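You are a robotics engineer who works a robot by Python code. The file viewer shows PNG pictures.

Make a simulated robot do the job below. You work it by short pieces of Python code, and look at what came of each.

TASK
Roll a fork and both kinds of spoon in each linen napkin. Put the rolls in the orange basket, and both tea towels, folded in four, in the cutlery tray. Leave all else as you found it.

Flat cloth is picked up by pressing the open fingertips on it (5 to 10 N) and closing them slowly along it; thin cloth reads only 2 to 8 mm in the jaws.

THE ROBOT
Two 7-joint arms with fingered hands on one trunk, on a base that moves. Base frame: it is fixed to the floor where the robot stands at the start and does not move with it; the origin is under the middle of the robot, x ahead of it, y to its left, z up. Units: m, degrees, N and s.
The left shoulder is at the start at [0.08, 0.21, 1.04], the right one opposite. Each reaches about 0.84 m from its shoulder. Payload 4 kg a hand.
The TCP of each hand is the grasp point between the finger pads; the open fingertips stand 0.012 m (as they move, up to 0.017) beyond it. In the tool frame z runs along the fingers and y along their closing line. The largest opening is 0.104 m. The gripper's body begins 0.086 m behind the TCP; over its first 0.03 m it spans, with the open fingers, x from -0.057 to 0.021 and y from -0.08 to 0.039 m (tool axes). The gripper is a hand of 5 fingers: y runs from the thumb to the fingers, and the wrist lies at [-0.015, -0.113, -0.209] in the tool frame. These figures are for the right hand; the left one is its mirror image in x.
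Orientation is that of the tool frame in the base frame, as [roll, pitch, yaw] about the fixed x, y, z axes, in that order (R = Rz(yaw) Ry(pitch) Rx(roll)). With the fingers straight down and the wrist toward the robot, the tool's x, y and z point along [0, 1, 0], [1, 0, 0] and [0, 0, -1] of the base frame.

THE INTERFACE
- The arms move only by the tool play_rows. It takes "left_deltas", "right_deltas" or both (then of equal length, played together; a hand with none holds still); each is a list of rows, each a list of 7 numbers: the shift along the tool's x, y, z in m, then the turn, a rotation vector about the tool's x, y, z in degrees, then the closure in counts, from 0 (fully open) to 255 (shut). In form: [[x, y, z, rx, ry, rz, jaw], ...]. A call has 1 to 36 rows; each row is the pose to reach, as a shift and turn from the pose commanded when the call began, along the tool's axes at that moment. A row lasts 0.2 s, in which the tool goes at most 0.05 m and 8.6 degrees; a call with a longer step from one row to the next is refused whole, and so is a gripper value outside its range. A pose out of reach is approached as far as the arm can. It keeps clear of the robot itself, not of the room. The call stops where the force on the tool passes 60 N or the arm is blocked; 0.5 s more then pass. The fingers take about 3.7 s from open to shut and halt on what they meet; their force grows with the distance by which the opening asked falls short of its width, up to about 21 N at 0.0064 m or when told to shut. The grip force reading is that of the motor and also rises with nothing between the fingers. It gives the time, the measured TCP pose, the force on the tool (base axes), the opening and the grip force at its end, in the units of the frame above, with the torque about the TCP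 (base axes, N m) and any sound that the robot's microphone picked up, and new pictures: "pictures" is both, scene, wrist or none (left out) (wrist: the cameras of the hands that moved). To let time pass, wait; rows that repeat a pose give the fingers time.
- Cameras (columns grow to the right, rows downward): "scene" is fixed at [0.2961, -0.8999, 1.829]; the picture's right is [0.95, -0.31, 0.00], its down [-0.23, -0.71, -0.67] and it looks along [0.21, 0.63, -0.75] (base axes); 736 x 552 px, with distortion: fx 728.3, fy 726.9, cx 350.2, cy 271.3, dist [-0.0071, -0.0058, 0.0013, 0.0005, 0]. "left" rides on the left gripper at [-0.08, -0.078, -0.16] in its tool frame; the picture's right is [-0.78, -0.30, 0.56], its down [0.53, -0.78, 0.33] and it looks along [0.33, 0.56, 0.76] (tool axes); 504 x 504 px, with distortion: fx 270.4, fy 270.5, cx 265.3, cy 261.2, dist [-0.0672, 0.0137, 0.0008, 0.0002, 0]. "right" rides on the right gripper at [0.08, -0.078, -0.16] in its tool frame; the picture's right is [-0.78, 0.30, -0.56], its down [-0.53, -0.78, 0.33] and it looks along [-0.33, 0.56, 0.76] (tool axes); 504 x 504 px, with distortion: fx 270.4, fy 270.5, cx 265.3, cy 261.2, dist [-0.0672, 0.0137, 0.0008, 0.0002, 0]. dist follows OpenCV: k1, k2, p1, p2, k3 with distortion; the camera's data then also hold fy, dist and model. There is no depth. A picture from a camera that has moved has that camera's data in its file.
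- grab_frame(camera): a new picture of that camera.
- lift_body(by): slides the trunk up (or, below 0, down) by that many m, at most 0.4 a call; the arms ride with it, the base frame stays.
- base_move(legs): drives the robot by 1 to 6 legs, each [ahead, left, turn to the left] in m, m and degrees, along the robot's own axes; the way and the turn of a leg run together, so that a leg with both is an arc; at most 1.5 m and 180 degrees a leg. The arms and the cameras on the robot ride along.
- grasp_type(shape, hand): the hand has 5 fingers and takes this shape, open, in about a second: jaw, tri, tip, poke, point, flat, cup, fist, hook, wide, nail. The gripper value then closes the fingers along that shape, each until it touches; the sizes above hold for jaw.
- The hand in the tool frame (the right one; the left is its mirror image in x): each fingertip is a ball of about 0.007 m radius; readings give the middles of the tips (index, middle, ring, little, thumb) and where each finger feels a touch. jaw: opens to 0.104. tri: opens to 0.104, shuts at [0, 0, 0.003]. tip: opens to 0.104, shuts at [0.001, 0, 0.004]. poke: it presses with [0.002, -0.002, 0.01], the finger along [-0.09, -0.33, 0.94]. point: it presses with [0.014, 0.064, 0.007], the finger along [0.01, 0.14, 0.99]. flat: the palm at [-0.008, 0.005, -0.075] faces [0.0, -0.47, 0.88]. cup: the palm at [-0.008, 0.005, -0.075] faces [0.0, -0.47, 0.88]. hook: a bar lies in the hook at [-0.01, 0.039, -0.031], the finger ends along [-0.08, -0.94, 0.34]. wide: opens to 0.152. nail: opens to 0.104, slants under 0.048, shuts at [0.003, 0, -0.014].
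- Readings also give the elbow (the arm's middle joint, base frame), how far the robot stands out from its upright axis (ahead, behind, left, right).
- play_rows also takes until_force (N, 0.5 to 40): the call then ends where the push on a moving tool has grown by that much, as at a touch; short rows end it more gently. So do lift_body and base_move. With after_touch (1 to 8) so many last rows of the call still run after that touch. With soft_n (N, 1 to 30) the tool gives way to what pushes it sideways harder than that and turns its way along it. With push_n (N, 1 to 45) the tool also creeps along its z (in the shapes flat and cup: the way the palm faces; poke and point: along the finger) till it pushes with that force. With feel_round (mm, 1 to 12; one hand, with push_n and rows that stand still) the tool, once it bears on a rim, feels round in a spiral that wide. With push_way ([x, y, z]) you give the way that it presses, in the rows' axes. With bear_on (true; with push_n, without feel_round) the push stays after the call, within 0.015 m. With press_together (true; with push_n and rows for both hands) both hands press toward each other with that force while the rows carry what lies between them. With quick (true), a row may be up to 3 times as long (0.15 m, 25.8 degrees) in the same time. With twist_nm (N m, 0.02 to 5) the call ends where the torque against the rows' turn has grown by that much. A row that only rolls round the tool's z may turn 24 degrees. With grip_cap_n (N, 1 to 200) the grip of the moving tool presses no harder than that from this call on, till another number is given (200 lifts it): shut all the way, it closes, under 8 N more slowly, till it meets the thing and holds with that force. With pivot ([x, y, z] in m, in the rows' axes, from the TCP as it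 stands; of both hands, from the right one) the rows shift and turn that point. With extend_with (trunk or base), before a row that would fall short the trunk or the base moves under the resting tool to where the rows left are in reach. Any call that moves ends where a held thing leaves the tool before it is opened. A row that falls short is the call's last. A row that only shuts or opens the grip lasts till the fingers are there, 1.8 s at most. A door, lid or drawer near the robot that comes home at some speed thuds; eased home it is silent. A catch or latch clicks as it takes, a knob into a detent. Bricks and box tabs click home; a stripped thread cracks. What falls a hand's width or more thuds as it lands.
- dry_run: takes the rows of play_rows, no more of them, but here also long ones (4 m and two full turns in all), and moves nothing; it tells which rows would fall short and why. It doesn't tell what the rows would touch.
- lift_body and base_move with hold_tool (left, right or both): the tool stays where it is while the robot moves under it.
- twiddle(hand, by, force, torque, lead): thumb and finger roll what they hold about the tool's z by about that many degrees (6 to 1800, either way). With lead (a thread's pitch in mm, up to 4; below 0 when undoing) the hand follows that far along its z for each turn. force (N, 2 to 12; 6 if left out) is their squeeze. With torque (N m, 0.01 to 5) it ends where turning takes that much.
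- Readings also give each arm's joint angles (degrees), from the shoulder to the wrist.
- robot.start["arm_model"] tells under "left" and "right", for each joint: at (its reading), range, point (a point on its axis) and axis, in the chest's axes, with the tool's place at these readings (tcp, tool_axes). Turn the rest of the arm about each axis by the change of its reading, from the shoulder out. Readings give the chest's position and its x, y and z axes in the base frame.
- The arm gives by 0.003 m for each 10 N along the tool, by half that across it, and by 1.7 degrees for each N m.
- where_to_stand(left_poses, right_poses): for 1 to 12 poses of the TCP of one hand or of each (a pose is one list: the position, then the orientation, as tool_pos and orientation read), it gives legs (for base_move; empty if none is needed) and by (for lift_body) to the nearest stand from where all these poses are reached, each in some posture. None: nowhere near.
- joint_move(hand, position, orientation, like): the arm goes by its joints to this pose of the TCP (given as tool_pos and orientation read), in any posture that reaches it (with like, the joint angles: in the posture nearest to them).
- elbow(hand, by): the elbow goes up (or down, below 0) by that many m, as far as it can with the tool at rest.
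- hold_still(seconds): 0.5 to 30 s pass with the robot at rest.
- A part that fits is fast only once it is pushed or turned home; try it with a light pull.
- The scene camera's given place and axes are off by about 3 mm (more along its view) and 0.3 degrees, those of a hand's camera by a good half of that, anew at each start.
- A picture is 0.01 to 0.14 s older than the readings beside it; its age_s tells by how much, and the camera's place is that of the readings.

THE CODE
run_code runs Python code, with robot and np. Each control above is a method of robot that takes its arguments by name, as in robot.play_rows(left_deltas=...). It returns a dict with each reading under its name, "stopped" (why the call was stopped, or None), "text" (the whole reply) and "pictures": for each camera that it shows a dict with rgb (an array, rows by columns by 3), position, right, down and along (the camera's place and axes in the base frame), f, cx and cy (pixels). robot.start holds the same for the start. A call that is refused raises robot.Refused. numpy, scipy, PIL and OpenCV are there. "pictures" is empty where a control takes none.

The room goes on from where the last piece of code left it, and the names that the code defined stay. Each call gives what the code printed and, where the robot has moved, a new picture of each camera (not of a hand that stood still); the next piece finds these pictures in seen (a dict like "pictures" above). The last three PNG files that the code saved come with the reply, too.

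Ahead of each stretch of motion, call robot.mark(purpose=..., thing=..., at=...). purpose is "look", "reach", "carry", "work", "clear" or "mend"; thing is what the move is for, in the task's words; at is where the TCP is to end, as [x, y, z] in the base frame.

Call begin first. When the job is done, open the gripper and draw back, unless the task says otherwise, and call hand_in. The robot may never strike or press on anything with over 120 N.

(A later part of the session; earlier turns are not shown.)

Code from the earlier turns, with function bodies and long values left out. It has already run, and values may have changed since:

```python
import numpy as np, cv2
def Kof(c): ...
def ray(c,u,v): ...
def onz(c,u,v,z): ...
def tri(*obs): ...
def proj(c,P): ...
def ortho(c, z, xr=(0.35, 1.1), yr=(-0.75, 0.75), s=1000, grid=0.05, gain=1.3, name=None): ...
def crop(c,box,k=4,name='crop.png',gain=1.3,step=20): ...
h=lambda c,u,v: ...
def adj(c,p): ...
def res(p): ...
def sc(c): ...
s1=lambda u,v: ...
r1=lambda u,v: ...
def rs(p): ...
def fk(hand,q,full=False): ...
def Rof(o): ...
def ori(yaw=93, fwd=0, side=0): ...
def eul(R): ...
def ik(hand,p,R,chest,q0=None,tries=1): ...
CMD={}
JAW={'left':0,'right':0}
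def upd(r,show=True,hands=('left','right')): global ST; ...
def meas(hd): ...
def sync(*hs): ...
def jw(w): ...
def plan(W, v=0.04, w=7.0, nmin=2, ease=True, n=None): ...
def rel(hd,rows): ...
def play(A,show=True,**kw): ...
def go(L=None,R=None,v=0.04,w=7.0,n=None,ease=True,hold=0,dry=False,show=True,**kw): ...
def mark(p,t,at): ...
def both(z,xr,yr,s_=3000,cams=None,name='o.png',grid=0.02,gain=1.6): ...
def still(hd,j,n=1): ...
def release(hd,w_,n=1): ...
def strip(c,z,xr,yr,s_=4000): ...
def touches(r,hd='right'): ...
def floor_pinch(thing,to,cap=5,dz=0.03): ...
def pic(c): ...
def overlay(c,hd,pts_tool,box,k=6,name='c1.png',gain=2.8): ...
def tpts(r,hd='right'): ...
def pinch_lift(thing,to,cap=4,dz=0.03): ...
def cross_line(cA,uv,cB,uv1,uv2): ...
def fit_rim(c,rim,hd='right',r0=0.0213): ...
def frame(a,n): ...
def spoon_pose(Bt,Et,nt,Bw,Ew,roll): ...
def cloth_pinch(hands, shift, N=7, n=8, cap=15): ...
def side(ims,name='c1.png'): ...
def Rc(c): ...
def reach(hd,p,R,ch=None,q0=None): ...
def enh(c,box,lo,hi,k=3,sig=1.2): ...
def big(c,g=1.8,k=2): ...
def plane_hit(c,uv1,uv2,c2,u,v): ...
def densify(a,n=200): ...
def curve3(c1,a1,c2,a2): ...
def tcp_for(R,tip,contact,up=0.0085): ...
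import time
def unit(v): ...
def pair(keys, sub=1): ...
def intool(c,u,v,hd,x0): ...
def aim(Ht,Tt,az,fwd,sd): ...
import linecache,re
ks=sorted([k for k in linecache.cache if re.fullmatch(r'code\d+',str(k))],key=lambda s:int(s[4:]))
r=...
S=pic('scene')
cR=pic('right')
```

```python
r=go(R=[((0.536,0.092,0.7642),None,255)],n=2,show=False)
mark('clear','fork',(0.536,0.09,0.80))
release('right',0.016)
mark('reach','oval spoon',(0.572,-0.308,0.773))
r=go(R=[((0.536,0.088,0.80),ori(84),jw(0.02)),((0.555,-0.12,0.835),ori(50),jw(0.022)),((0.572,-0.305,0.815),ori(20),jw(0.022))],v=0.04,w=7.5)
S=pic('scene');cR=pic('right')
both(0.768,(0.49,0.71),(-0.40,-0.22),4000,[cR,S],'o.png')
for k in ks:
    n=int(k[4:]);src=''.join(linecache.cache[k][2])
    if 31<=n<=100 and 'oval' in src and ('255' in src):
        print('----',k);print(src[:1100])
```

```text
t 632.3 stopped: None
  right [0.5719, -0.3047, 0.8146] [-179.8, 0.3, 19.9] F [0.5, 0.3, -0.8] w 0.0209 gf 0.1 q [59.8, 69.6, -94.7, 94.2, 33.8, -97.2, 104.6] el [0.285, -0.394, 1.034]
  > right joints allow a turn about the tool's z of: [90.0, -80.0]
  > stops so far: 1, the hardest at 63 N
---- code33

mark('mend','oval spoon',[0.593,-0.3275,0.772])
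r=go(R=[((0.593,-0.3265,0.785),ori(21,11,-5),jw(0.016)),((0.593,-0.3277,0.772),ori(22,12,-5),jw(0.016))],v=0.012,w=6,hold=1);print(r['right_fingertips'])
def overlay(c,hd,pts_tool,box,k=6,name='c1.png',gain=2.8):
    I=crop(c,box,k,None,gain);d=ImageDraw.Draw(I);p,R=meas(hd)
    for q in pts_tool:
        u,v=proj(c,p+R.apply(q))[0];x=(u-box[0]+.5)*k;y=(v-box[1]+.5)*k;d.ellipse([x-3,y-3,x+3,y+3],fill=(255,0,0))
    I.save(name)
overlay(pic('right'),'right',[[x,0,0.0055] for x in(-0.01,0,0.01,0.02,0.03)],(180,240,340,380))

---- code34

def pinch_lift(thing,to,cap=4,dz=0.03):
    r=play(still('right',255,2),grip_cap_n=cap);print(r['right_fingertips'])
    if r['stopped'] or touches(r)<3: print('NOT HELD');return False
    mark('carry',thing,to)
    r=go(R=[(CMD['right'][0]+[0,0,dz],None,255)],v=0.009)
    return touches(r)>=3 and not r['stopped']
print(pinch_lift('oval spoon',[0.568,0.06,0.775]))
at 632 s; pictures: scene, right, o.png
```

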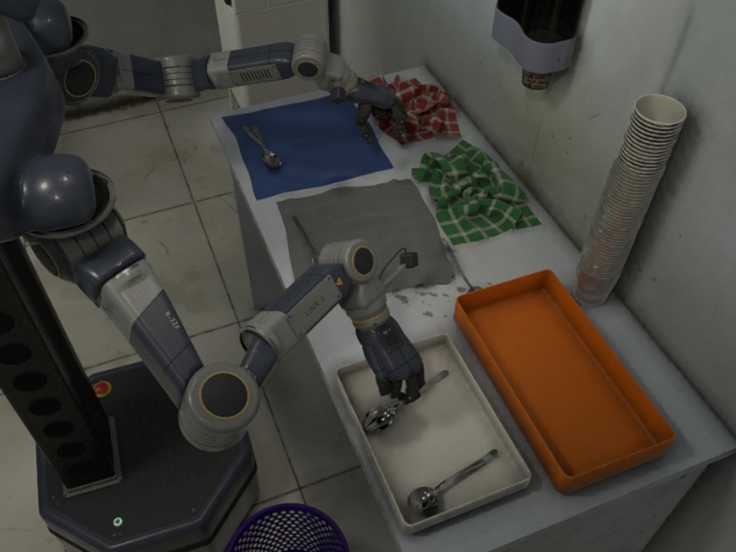

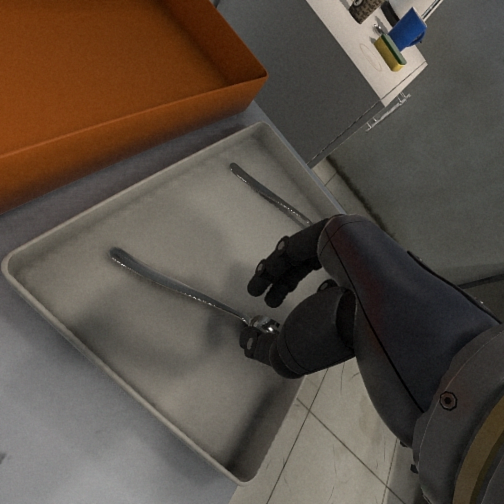

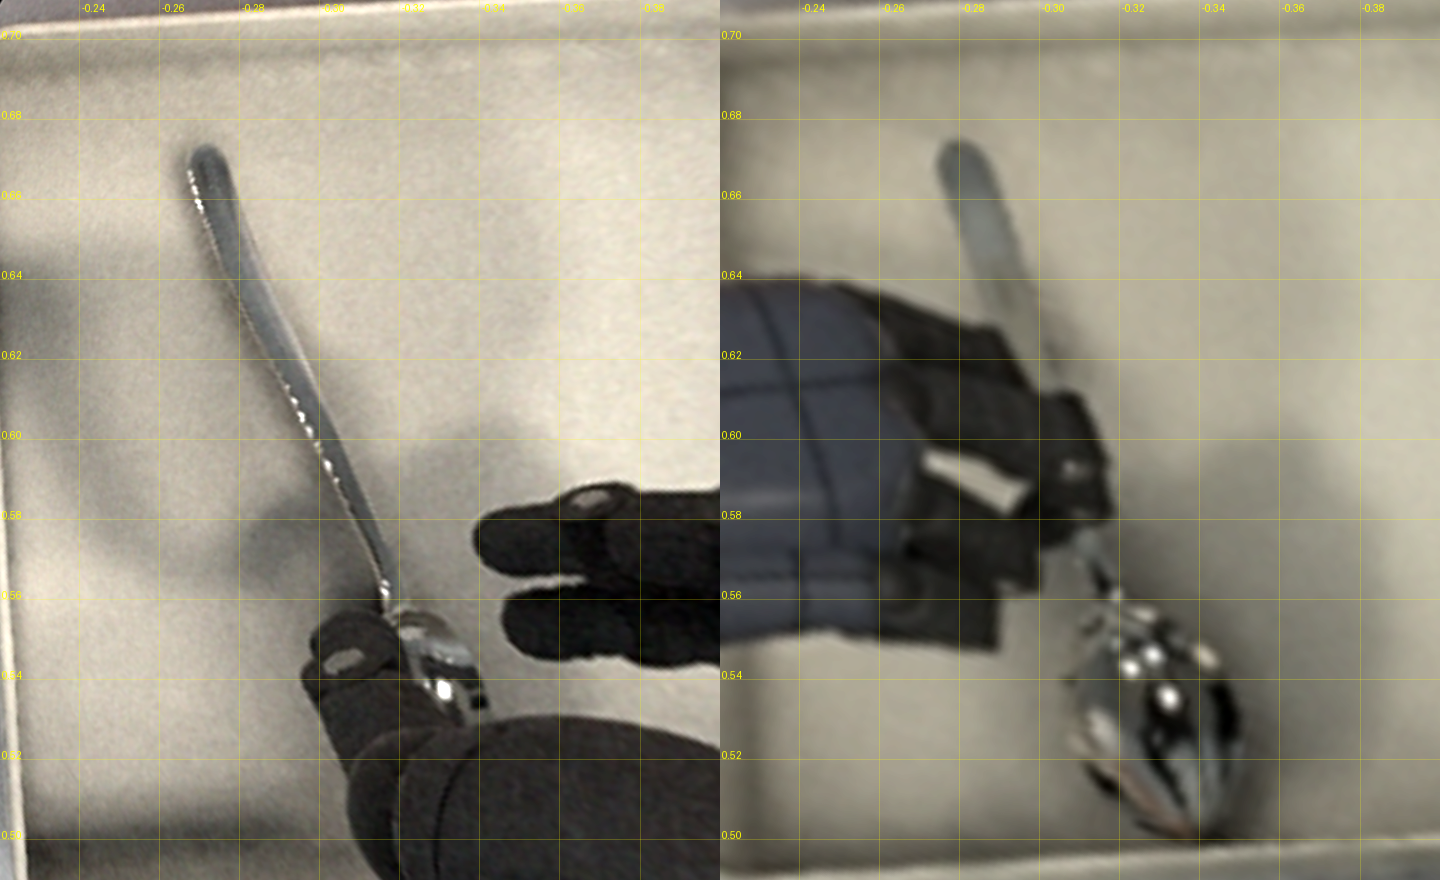

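```python
side([crop(S,(355,360,455,440),8,None,1.4,10),crop(cR,(100,230,300,350),5,None,1.6,10)],'a.png')
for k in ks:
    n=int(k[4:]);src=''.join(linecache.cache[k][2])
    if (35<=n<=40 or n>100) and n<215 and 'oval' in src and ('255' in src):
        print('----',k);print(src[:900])
```

```text
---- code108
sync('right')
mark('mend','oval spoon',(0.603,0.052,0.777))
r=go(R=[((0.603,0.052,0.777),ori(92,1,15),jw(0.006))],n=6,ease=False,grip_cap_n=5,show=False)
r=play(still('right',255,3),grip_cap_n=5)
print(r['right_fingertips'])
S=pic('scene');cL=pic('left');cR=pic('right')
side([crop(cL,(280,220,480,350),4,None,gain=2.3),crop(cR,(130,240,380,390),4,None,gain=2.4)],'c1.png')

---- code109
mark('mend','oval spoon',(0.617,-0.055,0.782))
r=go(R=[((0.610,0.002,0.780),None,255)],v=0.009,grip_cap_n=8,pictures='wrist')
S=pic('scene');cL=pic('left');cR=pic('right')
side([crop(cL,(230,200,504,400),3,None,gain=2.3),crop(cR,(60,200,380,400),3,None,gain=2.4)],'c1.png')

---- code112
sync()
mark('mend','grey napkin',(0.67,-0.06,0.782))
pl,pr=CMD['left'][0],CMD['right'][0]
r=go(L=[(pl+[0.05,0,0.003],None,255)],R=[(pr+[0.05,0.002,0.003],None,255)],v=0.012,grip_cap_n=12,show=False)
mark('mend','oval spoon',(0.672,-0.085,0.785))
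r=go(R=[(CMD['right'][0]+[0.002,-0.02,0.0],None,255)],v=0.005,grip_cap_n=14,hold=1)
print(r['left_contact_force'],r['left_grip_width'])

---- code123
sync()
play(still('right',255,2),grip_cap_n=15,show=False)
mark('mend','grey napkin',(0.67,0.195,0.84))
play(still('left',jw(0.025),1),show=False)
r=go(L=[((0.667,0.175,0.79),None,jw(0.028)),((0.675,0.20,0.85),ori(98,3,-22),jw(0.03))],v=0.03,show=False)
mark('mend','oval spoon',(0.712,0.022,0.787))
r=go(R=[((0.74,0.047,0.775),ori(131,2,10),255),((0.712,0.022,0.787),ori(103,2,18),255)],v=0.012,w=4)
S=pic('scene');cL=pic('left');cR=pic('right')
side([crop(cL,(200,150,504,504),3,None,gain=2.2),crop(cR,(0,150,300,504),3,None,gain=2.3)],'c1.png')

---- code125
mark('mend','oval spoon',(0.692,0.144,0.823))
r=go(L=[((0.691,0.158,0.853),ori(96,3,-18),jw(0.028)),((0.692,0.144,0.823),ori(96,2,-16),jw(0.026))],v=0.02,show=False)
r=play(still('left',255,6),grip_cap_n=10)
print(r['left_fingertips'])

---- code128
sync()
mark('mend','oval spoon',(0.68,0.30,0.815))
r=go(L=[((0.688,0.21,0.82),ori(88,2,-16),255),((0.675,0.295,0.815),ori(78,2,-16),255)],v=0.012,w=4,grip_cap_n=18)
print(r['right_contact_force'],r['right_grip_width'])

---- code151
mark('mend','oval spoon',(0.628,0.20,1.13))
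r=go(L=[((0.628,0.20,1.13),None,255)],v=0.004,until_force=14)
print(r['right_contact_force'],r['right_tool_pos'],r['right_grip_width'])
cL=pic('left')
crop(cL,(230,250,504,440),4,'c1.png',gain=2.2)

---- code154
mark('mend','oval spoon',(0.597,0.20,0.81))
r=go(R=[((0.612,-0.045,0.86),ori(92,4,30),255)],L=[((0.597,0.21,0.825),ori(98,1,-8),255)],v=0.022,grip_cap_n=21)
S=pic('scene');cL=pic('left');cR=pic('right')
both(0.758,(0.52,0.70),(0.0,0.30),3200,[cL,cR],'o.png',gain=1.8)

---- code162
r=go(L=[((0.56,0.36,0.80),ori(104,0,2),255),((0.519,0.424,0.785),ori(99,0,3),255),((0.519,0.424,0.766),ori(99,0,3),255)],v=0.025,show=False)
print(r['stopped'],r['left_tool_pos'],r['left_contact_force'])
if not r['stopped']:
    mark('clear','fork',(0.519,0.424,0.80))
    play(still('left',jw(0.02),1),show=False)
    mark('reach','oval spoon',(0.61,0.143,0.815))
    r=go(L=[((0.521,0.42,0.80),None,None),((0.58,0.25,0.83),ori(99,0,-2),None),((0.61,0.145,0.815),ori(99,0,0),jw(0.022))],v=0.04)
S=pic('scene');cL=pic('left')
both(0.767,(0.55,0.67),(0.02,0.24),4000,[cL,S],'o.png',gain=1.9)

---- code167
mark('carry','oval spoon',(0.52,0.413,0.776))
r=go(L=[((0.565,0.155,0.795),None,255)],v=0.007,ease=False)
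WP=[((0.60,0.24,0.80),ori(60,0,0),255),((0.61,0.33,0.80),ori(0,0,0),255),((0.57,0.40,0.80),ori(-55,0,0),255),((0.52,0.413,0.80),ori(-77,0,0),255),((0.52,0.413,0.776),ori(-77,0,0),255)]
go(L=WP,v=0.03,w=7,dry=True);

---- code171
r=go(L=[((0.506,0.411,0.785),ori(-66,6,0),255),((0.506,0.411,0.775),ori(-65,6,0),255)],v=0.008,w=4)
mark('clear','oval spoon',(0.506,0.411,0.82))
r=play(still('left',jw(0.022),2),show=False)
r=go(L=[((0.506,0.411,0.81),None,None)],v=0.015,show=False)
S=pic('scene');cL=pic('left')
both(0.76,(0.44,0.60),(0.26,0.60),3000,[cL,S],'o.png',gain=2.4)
at 632 s; pictures: a.png
```

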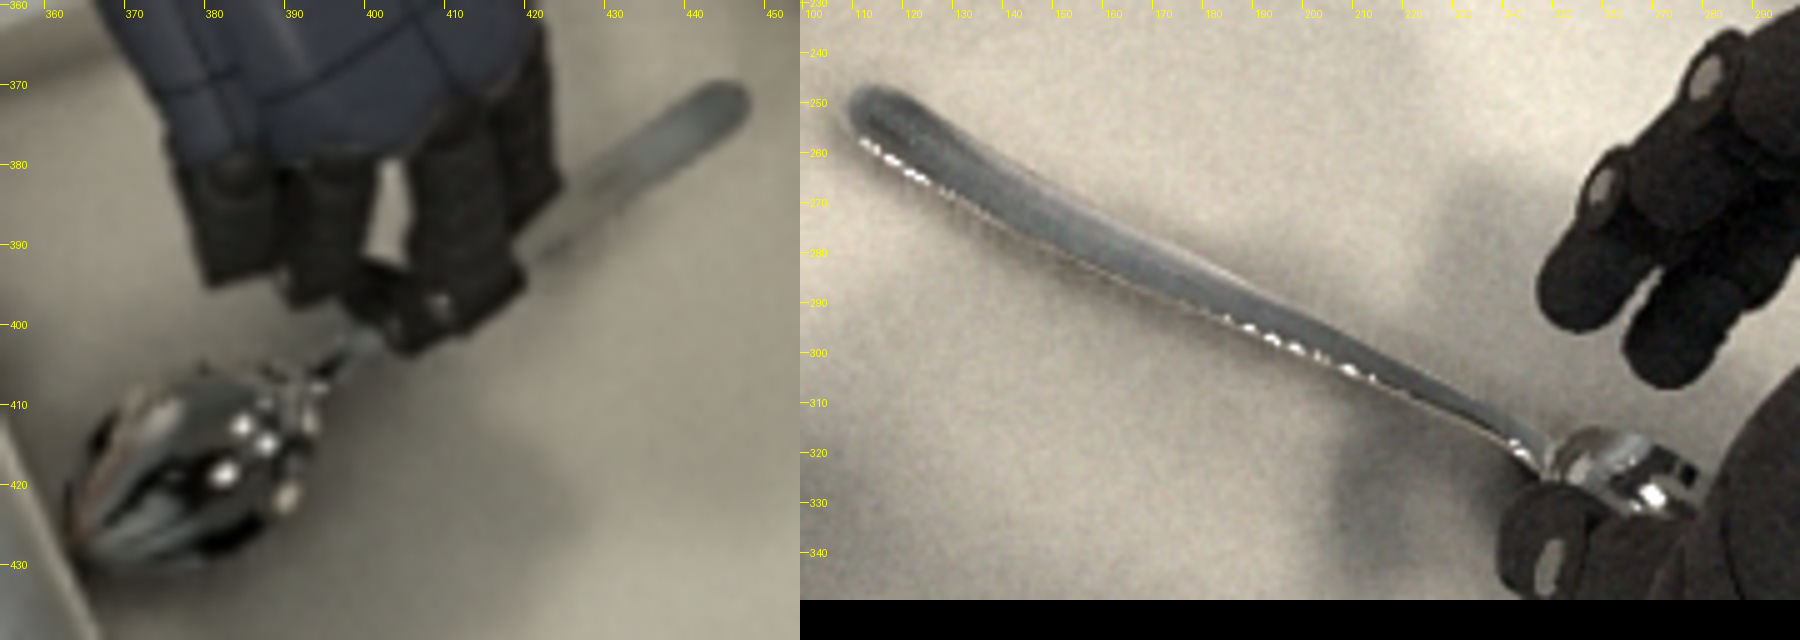

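```python
curve3(S,[(447.5,371),(435,379.5),(425,386),(400,402),(395,405.5)],cR,np.array([(110,250),(150,276),(190,293),(220,306),(240,316),(250,323)],float))
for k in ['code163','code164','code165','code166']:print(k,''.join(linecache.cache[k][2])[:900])
print(onz(cR,200,297,0.767),onz(cR,220,306,0.77),onz(cR,232,312,0.771))
```

```text
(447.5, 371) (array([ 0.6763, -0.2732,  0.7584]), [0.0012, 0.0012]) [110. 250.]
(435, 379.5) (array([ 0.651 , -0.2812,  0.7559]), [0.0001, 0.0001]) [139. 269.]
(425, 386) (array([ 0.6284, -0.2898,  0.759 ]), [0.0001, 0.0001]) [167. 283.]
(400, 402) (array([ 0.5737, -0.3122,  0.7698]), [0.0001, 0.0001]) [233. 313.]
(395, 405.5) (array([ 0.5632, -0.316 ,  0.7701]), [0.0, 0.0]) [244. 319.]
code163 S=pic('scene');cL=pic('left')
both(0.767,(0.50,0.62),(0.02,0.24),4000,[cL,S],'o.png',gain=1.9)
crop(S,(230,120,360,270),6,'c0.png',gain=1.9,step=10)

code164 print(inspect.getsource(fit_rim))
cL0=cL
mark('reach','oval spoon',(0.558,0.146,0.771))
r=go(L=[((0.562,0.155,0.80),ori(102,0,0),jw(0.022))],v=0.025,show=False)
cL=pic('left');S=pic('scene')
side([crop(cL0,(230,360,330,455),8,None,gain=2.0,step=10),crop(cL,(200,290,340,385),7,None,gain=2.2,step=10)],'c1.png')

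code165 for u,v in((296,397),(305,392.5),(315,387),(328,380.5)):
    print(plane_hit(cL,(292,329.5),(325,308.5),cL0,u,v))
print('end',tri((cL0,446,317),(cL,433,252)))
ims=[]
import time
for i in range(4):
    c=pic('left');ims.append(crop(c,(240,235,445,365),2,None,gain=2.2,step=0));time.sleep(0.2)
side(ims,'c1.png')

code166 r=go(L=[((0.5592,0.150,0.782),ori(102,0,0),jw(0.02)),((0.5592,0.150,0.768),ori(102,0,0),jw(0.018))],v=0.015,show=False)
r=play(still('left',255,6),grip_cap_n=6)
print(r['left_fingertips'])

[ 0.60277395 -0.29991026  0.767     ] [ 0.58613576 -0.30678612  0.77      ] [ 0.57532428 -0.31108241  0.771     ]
at 632 s; pictures: none, as the robot has not moved
```

```python
mark('reach','oval spoon',(0.5745,-0.3125,0.7725))
r=go(R=[((0.574,-0.3135,0.79),ori(22,-11,-3),jw(0.019)),((0.5748,-0.3128,0.7727),ori(22,-14,-4),jw(0.018))],v=0.013,w=6,show=False)
print(r['right_tool_pos'],tpts(r))
r=play(still('right',255,2),grip_cap_n=5);print(r['right_fingertips'])
if not r['stopped'] and touches(r)>=3:
    mark('carry','oval spoon',(0.535,0.08,0.776))
    r=go(R=[(CMD['right'][0]+[0.003,0.001,0.028],None,255)],v=0.009);print(r['right_fingertips'])
S=pic('scene');cR=pic('right')
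side([crop(S,(345,330,465,440),7,None,1.4,10),crop(cR,(80,190,360,400),3,None,1.7,20)],'a.png')
```

```text
[0.5751, -0.3122, 0.7719] [None, None, None, None, None]
t 635.5 stopped: None
  right [0.575, -0.3121, 0.7719] [-166.0, 4.1, 23.0] F [-0.1, -0.4, -0.7] w 0.0015 gf 5.3 q [60.0, 67.6, -91.9, 81.7, 44.9, -89.2, 90.5] el [0.282, -0.391, 1.023]
  > left_mean force: [-0.18, 0.41, 0.26]
  > right_mean force: [-0.14, -0.42, -0.76]
  > right joints allow a turn about the tool's z of: [90.0, -160.0]
  > stops so far: 1, the hardest at 63 N
[[0.0082, 0.0053, 0.0029], [-0.0086, 0.0028, 0.0026], [-0.0236, -0.0068, -0.0616], [-0.0359, -0.0082, -0.068], [-0.0004, -0.0049, 0.001]]
at 636 s; pictures: scene, right, a.png
```

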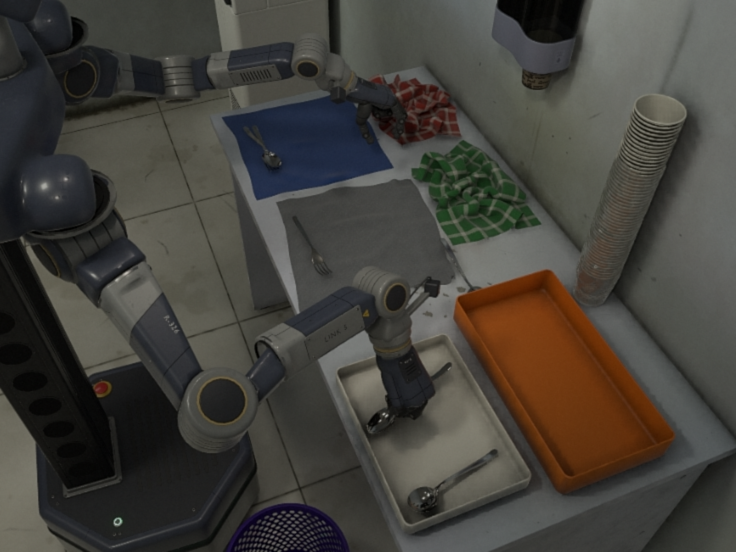

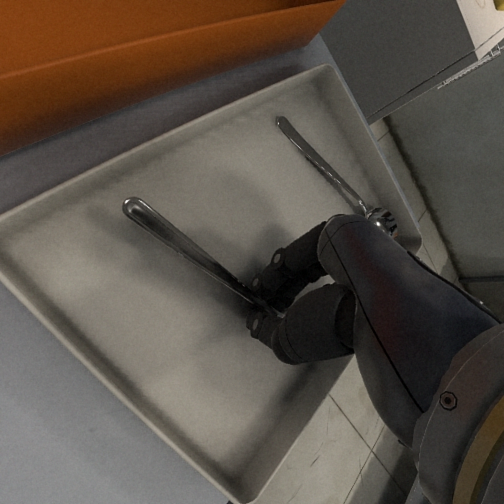

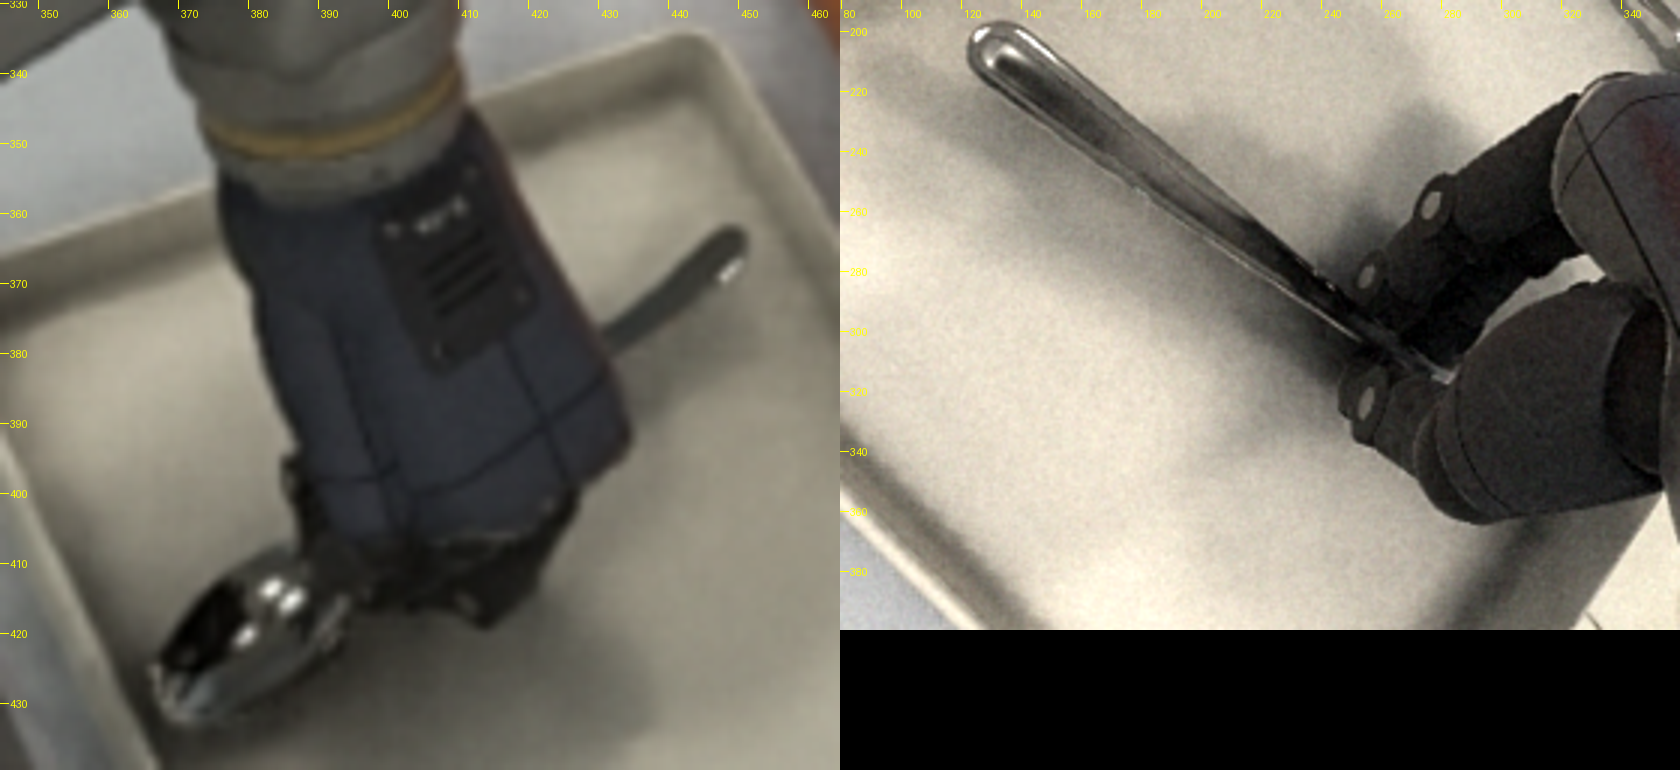

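```python
mark('mend','oval spoon',(0.5735,-0.3128,0.774))
r=go(R=[((0.5745,-0.3125,0.7725),ori(22,-10,-4),jw(0.012)),((0.5738,-0.3125,0.7745),ori(22,-5,-4),jw(0.018))],n=5,hold=1)
time.sleep(0.6)
S=pic('scene');cR=pic('right')
side([crop(S,(345,340,465,440),7,None,1.4,10),crop(cR,(90,200,330,380),4,None,1.7,10)],'a.png')
```

```text
t 637.0 stopped: None
  right [0.5747, -0.3121, 0.7743] [-175.0, 3.9, 22.3] F [0.3, 0.4, 0.2] w 0.0167 gf 0.2 q [59.2, 67.2, -95.9, 86.5, 36.2, -91.4, 98.0] el [0.286, -0.389, 1.022]
  > right joints allow a turn about the tool's z of: [110.0, -190.0]
  > stops so far: 1, the hardest at 63 N
at 637 s; pictures: scene, right, a.png
```

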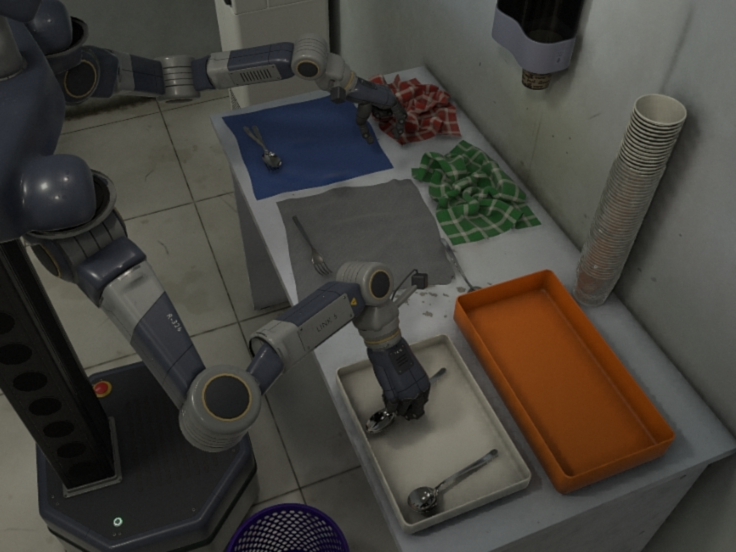

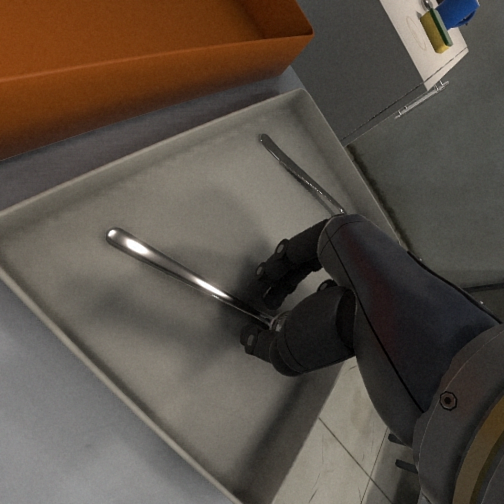

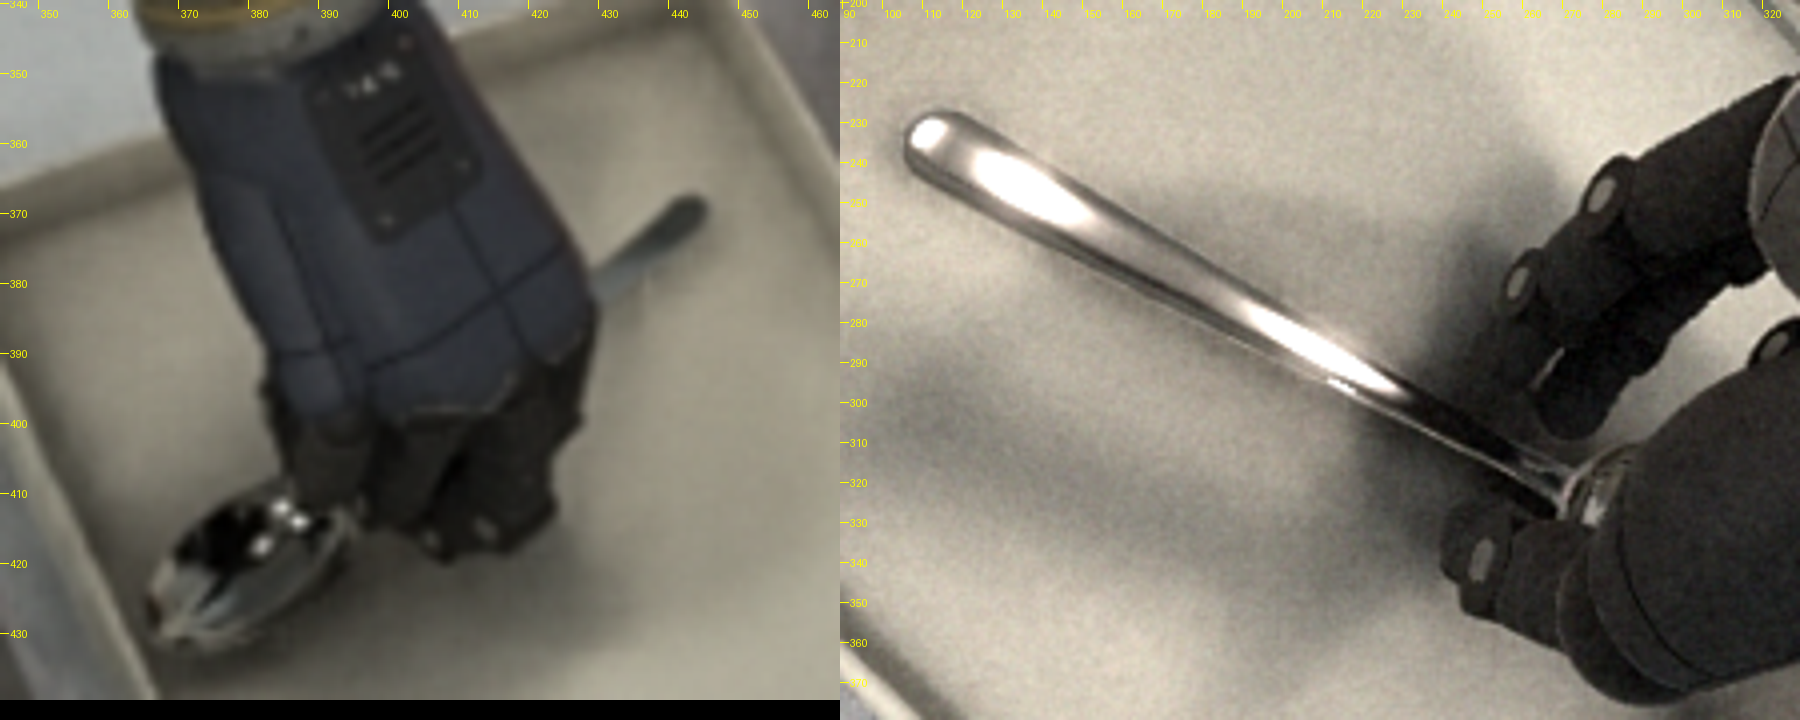

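```python
for uv in [(230,301),(250,311.5),(257,315),(268,321)]:print(onz(cR,*uv,0.7695).round(4))
q=onz(cR,257,315,0.7695)
r=go(R=[((q[0]-0.0005,q[1]-0.0004,0.7732),ori(21.5,0,-3),jw(0.014))],n=2,show=False);print(r['right_tool_pos'])
r=play(still('right',255,6),grip_cap_n=6);print(r['right_fingertips'])
if not r['stopped'] and touches(r)>=3:
    mark('carry','oval spoon',(0.535,0.08,0.776))
    r=go(R=[(CMD['right'][0]+[0.003,0.001,0.028],None,255)],v=0.007,ease=False);print(r['right_fingertips'])
S=pic('scene');cR=pic('right')
side([crop(S,(345,330,465,440),7,None,1.4,10),crop(cR,(80,190,360,400),3,None,1.7,20)],'a.png')
```

```text
[ 0.5923 -0.3009  0.7695]
[ 0.5766 -0.3087  0.7695]
[ 0.5709 -0.3117  0.7695]
[ 0.5613 -0.3163  0.7695]
[0.571, -0.3111, 0.7727]
t 640.1 stopped: None
  right [0.5709, -0.311, 0.7729] [-179.6, 3.0, 21.6] F [0.4, -0.9, -0.1] w 0.0 gf 3.2 q [59.3, 66.4, -98.5, 89.3, 31.1, -92.7, 102.7] el [0.285, -0.388, 1.019]
  > left_mean force: [-0.18, 0.36, 0.25]
  > right_mean force: [0.38, -1.1, 0.03]
  > right joints allow a turn about the tool's z of: [100.0, -80.0]
  > stops so far: 1, the hardest at 63 N
[[0.009, 0.0044, 0.0031], [-0.0079, 0.0047, 0.0044], [-0.0249, -0.0064, -0.061], [-0.0364, -0.0071, -0.0673], [-0.0002, -0.0054, 0.0014]]
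at 640 s; pictures: scene, right, a.png
```

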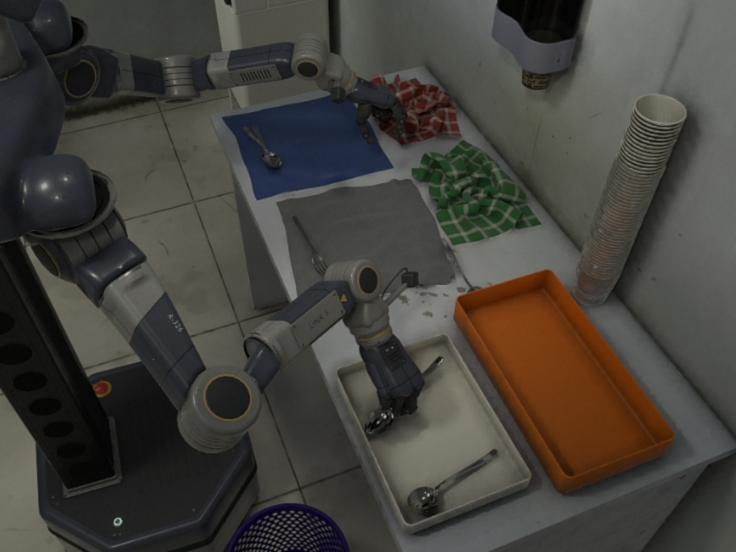

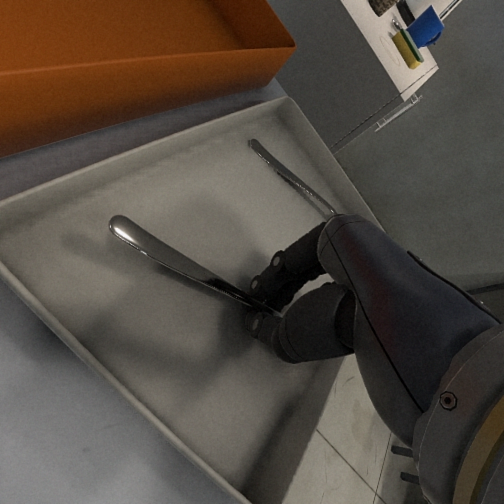

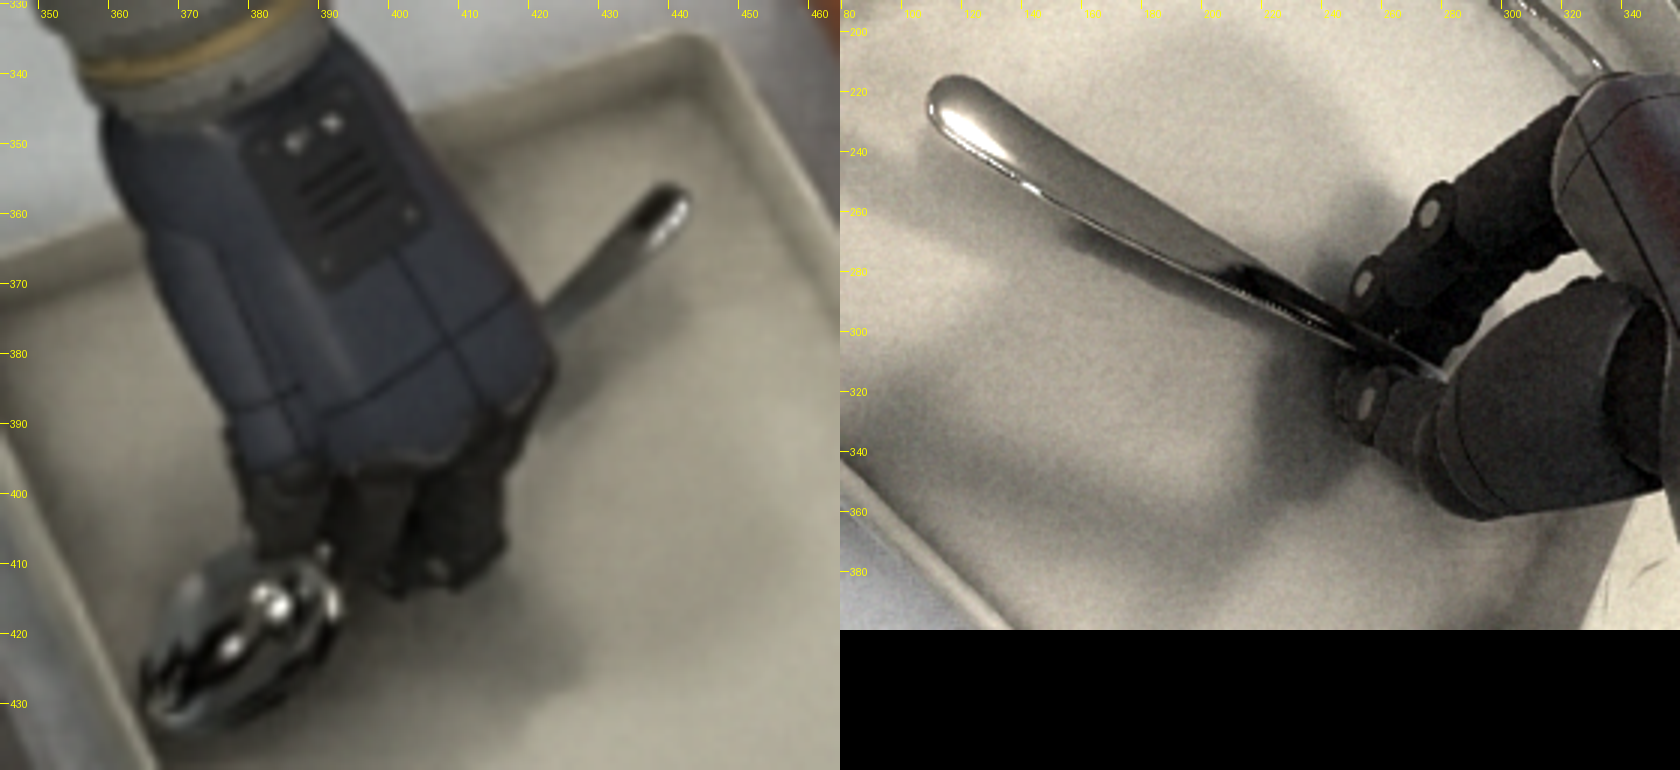

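```python
print('end',tri((S,442.5,356.5),(cR,111,218)))
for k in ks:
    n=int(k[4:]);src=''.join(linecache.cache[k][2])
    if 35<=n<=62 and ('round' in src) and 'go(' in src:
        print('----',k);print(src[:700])
```

```text
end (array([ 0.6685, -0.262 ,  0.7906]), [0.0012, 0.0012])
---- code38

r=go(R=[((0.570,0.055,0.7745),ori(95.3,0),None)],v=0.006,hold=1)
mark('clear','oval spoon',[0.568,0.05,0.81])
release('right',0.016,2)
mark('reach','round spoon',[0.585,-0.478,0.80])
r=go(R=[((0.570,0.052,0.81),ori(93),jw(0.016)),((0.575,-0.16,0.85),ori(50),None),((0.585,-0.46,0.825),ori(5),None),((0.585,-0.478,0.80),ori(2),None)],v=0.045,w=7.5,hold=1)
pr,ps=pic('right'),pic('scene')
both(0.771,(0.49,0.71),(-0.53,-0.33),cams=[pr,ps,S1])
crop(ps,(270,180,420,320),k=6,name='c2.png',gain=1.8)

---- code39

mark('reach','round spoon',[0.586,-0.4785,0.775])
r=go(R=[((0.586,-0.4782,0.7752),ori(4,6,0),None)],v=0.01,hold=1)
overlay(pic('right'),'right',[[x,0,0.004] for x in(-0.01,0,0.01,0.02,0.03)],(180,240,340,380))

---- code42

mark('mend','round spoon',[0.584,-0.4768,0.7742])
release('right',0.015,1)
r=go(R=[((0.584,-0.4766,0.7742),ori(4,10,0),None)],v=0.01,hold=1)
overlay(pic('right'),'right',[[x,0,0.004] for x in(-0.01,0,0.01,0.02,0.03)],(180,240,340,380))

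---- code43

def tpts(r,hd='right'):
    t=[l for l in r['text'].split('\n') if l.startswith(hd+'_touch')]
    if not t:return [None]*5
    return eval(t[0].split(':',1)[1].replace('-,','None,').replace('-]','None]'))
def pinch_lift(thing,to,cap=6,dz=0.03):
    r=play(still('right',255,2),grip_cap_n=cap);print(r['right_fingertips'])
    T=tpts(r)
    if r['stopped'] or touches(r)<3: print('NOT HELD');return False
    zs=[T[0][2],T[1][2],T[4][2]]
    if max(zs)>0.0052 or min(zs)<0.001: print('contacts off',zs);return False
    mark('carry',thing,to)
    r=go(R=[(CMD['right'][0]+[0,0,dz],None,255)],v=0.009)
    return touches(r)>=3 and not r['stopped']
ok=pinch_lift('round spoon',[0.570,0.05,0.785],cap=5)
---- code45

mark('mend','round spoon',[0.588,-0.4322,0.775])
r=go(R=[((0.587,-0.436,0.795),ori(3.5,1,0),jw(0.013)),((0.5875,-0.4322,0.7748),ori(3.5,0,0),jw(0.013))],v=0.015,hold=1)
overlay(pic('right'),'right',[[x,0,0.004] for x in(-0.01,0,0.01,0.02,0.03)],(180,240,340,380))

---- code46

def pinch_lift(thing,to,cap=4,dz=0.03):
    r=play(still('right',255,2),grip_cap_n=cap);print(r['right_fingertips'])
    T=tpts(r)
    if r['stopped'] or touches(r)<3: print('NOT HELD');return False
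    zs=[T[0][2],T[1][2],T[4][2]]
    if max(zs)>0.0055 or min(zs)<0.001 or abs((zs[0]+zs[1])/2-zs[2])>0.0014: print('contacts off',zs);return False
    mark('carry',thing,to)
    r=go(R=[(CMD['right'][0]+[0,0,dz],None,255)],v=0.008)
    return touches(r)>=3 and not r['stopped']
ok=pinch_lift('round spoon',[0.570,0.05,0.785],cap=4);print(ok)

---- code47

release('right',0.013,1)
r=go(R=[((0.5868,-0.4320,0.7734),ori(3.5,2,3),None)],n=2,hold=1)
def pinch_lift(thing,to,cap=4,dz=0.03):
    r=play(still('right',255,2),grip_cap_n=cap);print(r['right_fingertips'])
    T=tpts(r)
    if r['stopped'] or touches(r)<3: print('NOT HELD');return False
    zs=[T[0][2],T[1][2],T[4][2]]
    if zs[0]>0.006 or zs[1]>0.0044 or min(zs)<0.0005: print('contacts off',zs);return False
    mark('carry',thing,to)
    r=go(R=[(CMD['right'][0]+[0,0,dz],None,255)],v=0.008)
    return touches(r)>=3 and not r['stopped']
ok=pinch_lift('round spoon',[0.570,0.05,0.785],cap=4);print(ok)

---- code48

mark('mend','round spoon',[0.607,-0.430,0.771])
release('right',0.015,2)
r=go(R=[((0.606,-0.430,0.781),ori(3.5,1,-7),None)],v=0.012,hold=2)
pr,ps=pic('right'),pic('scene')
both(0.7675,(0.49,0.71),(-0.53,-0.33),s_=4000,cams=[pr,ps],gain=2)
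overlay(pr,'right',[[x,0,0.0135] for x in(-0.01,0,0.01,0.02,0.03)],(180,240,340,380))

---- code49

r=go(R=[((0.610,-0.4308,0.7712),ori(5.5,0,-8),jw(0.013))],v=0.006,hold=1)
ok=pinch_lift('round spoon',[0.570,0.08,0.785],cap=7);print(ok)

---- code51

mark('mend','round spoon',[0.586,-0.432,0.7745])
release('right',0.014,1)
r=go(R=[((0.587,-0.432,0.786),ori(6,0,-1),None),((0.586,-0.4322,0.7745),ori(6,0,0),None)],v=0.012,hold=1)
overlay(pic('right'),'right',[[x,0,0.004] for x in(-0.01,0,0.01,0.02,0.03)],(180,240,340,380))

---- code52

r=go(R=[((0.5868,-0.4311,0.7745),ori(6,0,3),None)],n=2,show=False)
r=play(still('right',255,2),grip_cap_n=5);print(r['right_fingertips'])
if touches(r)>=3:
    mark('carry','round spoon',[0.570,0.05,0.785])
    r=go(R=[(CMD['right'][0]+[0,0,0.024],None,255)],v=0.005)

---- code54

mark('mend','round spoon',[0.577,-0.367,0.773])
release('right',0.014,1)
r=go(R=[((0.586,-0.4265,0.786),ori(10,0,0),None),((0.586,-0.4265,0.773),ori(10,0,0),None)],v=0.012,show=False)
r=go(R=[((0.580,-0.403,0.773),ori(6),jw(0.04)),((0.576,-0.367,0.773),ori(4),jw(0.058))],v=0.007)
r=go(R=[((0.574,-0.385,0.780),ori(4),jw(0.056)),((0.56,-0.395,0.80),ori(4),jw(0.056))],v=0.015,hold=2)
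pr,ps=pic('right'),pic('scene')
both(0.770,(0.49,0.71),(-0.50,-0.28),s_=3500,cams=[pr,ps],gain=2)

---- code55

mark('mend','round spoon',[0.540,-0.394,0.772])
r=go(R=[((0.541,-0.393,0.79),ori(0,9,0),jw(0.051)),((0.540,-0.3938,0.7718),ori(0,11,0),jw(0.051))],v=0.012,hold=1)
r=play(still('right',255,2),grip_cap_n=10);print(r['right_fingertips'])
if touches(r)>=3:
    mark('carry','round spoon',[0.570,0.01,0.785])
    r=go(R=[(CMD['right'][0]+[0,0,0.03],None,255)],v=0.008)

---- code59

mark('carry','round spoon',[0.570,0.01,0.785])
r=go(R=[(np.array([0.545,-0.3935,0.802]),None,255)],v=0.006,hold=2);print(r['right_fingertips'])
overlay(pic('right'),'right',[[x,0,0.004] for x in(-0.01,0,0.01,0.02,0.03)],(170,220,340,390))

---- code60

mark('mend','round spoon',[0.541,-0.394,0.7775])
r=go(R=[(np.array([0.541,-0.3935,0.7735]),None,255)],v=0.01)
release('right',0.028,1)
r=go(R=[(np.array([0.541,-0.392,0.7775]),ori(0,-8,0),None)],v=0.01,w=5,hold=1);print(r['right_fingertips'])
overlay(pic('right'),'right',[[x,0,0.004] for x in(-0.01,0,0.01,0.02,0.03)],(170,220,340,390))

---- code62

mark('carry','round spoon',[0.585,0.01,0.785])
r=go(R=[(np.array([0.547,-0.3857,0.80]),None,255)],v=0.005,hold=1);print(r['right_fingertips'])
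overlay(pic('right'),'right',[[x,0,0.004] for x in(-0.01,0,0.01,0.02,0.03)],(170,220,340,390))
at 640 s; pictures: none, as the robot has not moved
```

```python
mark('mend','oval spoon',(0.571,-0.311,0.7755))
r=go(R=[((0.5708,-0.3112,0.7738),None,jw(0.012)),((0.5708,-0.3112,0.7757),ori(22,0,-2),jw(0.016))],n=5,hold=1)
time.sleep(0.6)
S=pic('scene');cR=pic('right')
side([crop(S,(345,340,465,440),7,None,1.4,10),crop(cR,(90,200,330,380),4,None,1.7,10)],'a.png')
```

```text
t 641.9 stopped: None
  right [0.5715, -0.3103, 0.7752] [179.9, 2.3, 21.6] F [-0.1, -0.9, -0.4] w 0.0143 gf 0.1 q [59.6, 66.3, -98.6, 90.0, 30.3, -92.9, 103.3] el [0.284, -0.389, 1.019]
  > right joints allow a turn about the tool's z of: [100.0, -70.0]
  > stops so far: 1, the hardest at 63 N
at 642 s; pictures: scene, right, a.png
```

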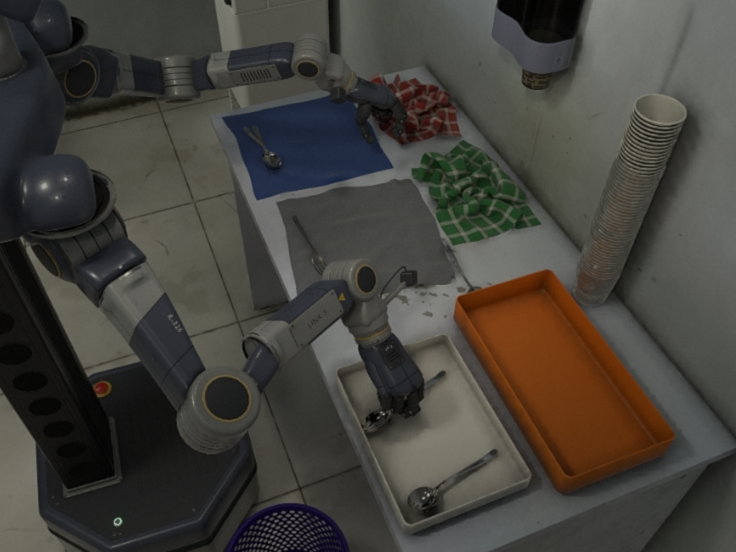

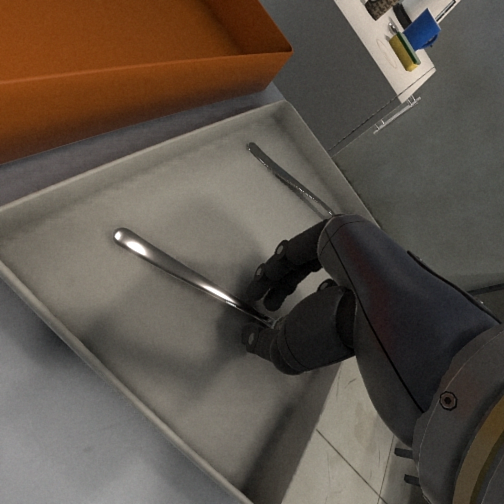

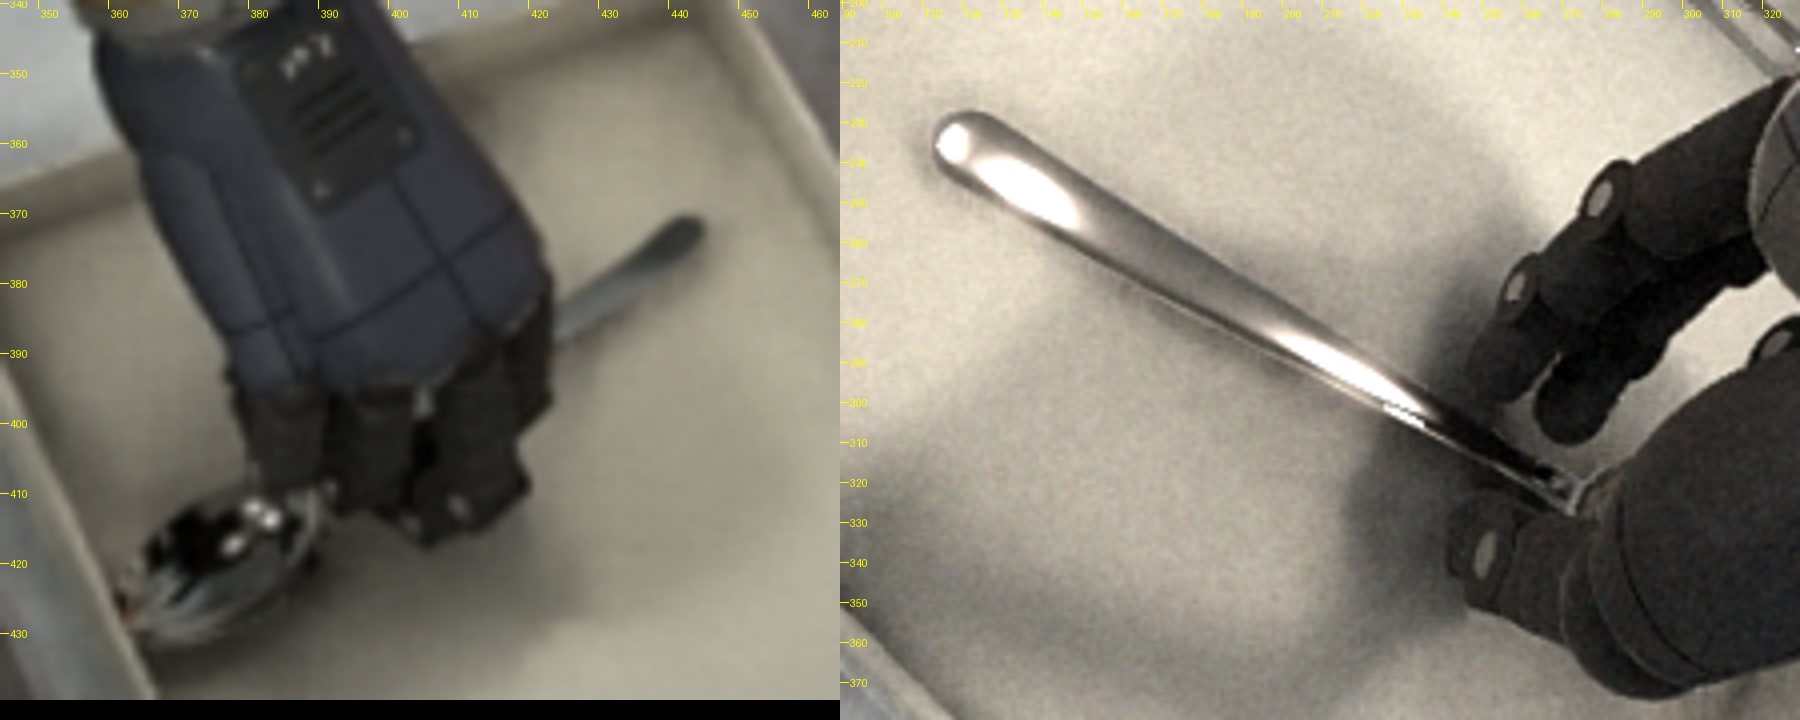

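```python
r=play(still('right',255,3),grip_cap_n=5);print(r['right_fingertips'])
if not r['stopped'] and touches(r)>=3:
    mark('carry','oval spoon',(0.535,0.08,0.776))
    r=go(R=[(CMD['right'][0]+[0.006,0.002,0.028],None,255)],v=0.007,ease=False);print(r['right_fingertips'])
S=pic('scene');cR=pic('right')
side([crop(S,(345,330,465,440),7,None,1.4,10),crop(cR,(80,190,360,400),3,None,1.7,20)],'a.png')
```

```text
t 643.4 stopped: None
  right [0.5717, -0.3103, 0.7768] [179.8, 2.3, 21.5] F [-0.1, -1.2, 2.8] w 0.0 gf 5.1 q [59.5, 66.4, -98.4, 90.1, 30.4, -93.0, 103.3] el [0.284, -0.389, 1.019]
  > left_mean force: [-0.23, 0.19, 0.15]
  > right_mean force: [-0.19, -1.12, 1.42]
  > right_touch: [[0.009, -0.0002, 0.0064], [-0.0103, 0.0007, 0.0055], -, -, [-0.0002, -0.0046, 0.007]]
  > right joints allow a turn about the tool's z of: [100.0, -70.0]
  > stops so far: 1, the hardest at 63 N
[[0.0087, 0.0054, 0.0043], [-0.0091, 0.0066, 0.0035], [-0.0249, -0.007, -0.0611], [-0.036, -0.0084, -0.0669], [0.0003, -0.0082, 0.0029]]
t 644.9 stopped: None
  right [0.5776, -0.3081, 0.8032] [179.9, 2.4, 21.6] F [-0.1, 0.9, -1.9] w 0.0 gf 3.2 q [58.4, 69.2, -95.6, 91.1, 33.2, -95.8, 102.1] el [0.291, -0.39, 1.032]
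  > right joints allow a turn about the tool's z of: [100.0, -230.0]
  > stops so far: 1, the hardest at 63 N
[[0.008, 0.0011, 0.0032], [-0.0087, 0.0033, 0.0035], [-0.0254, -0.0047, -0.0627], [-0.0373, -0.006, -0.0677], [-0.0012, -0.0059, 0.0022]]
at 645 s; pictures: scene, right, a.png
```

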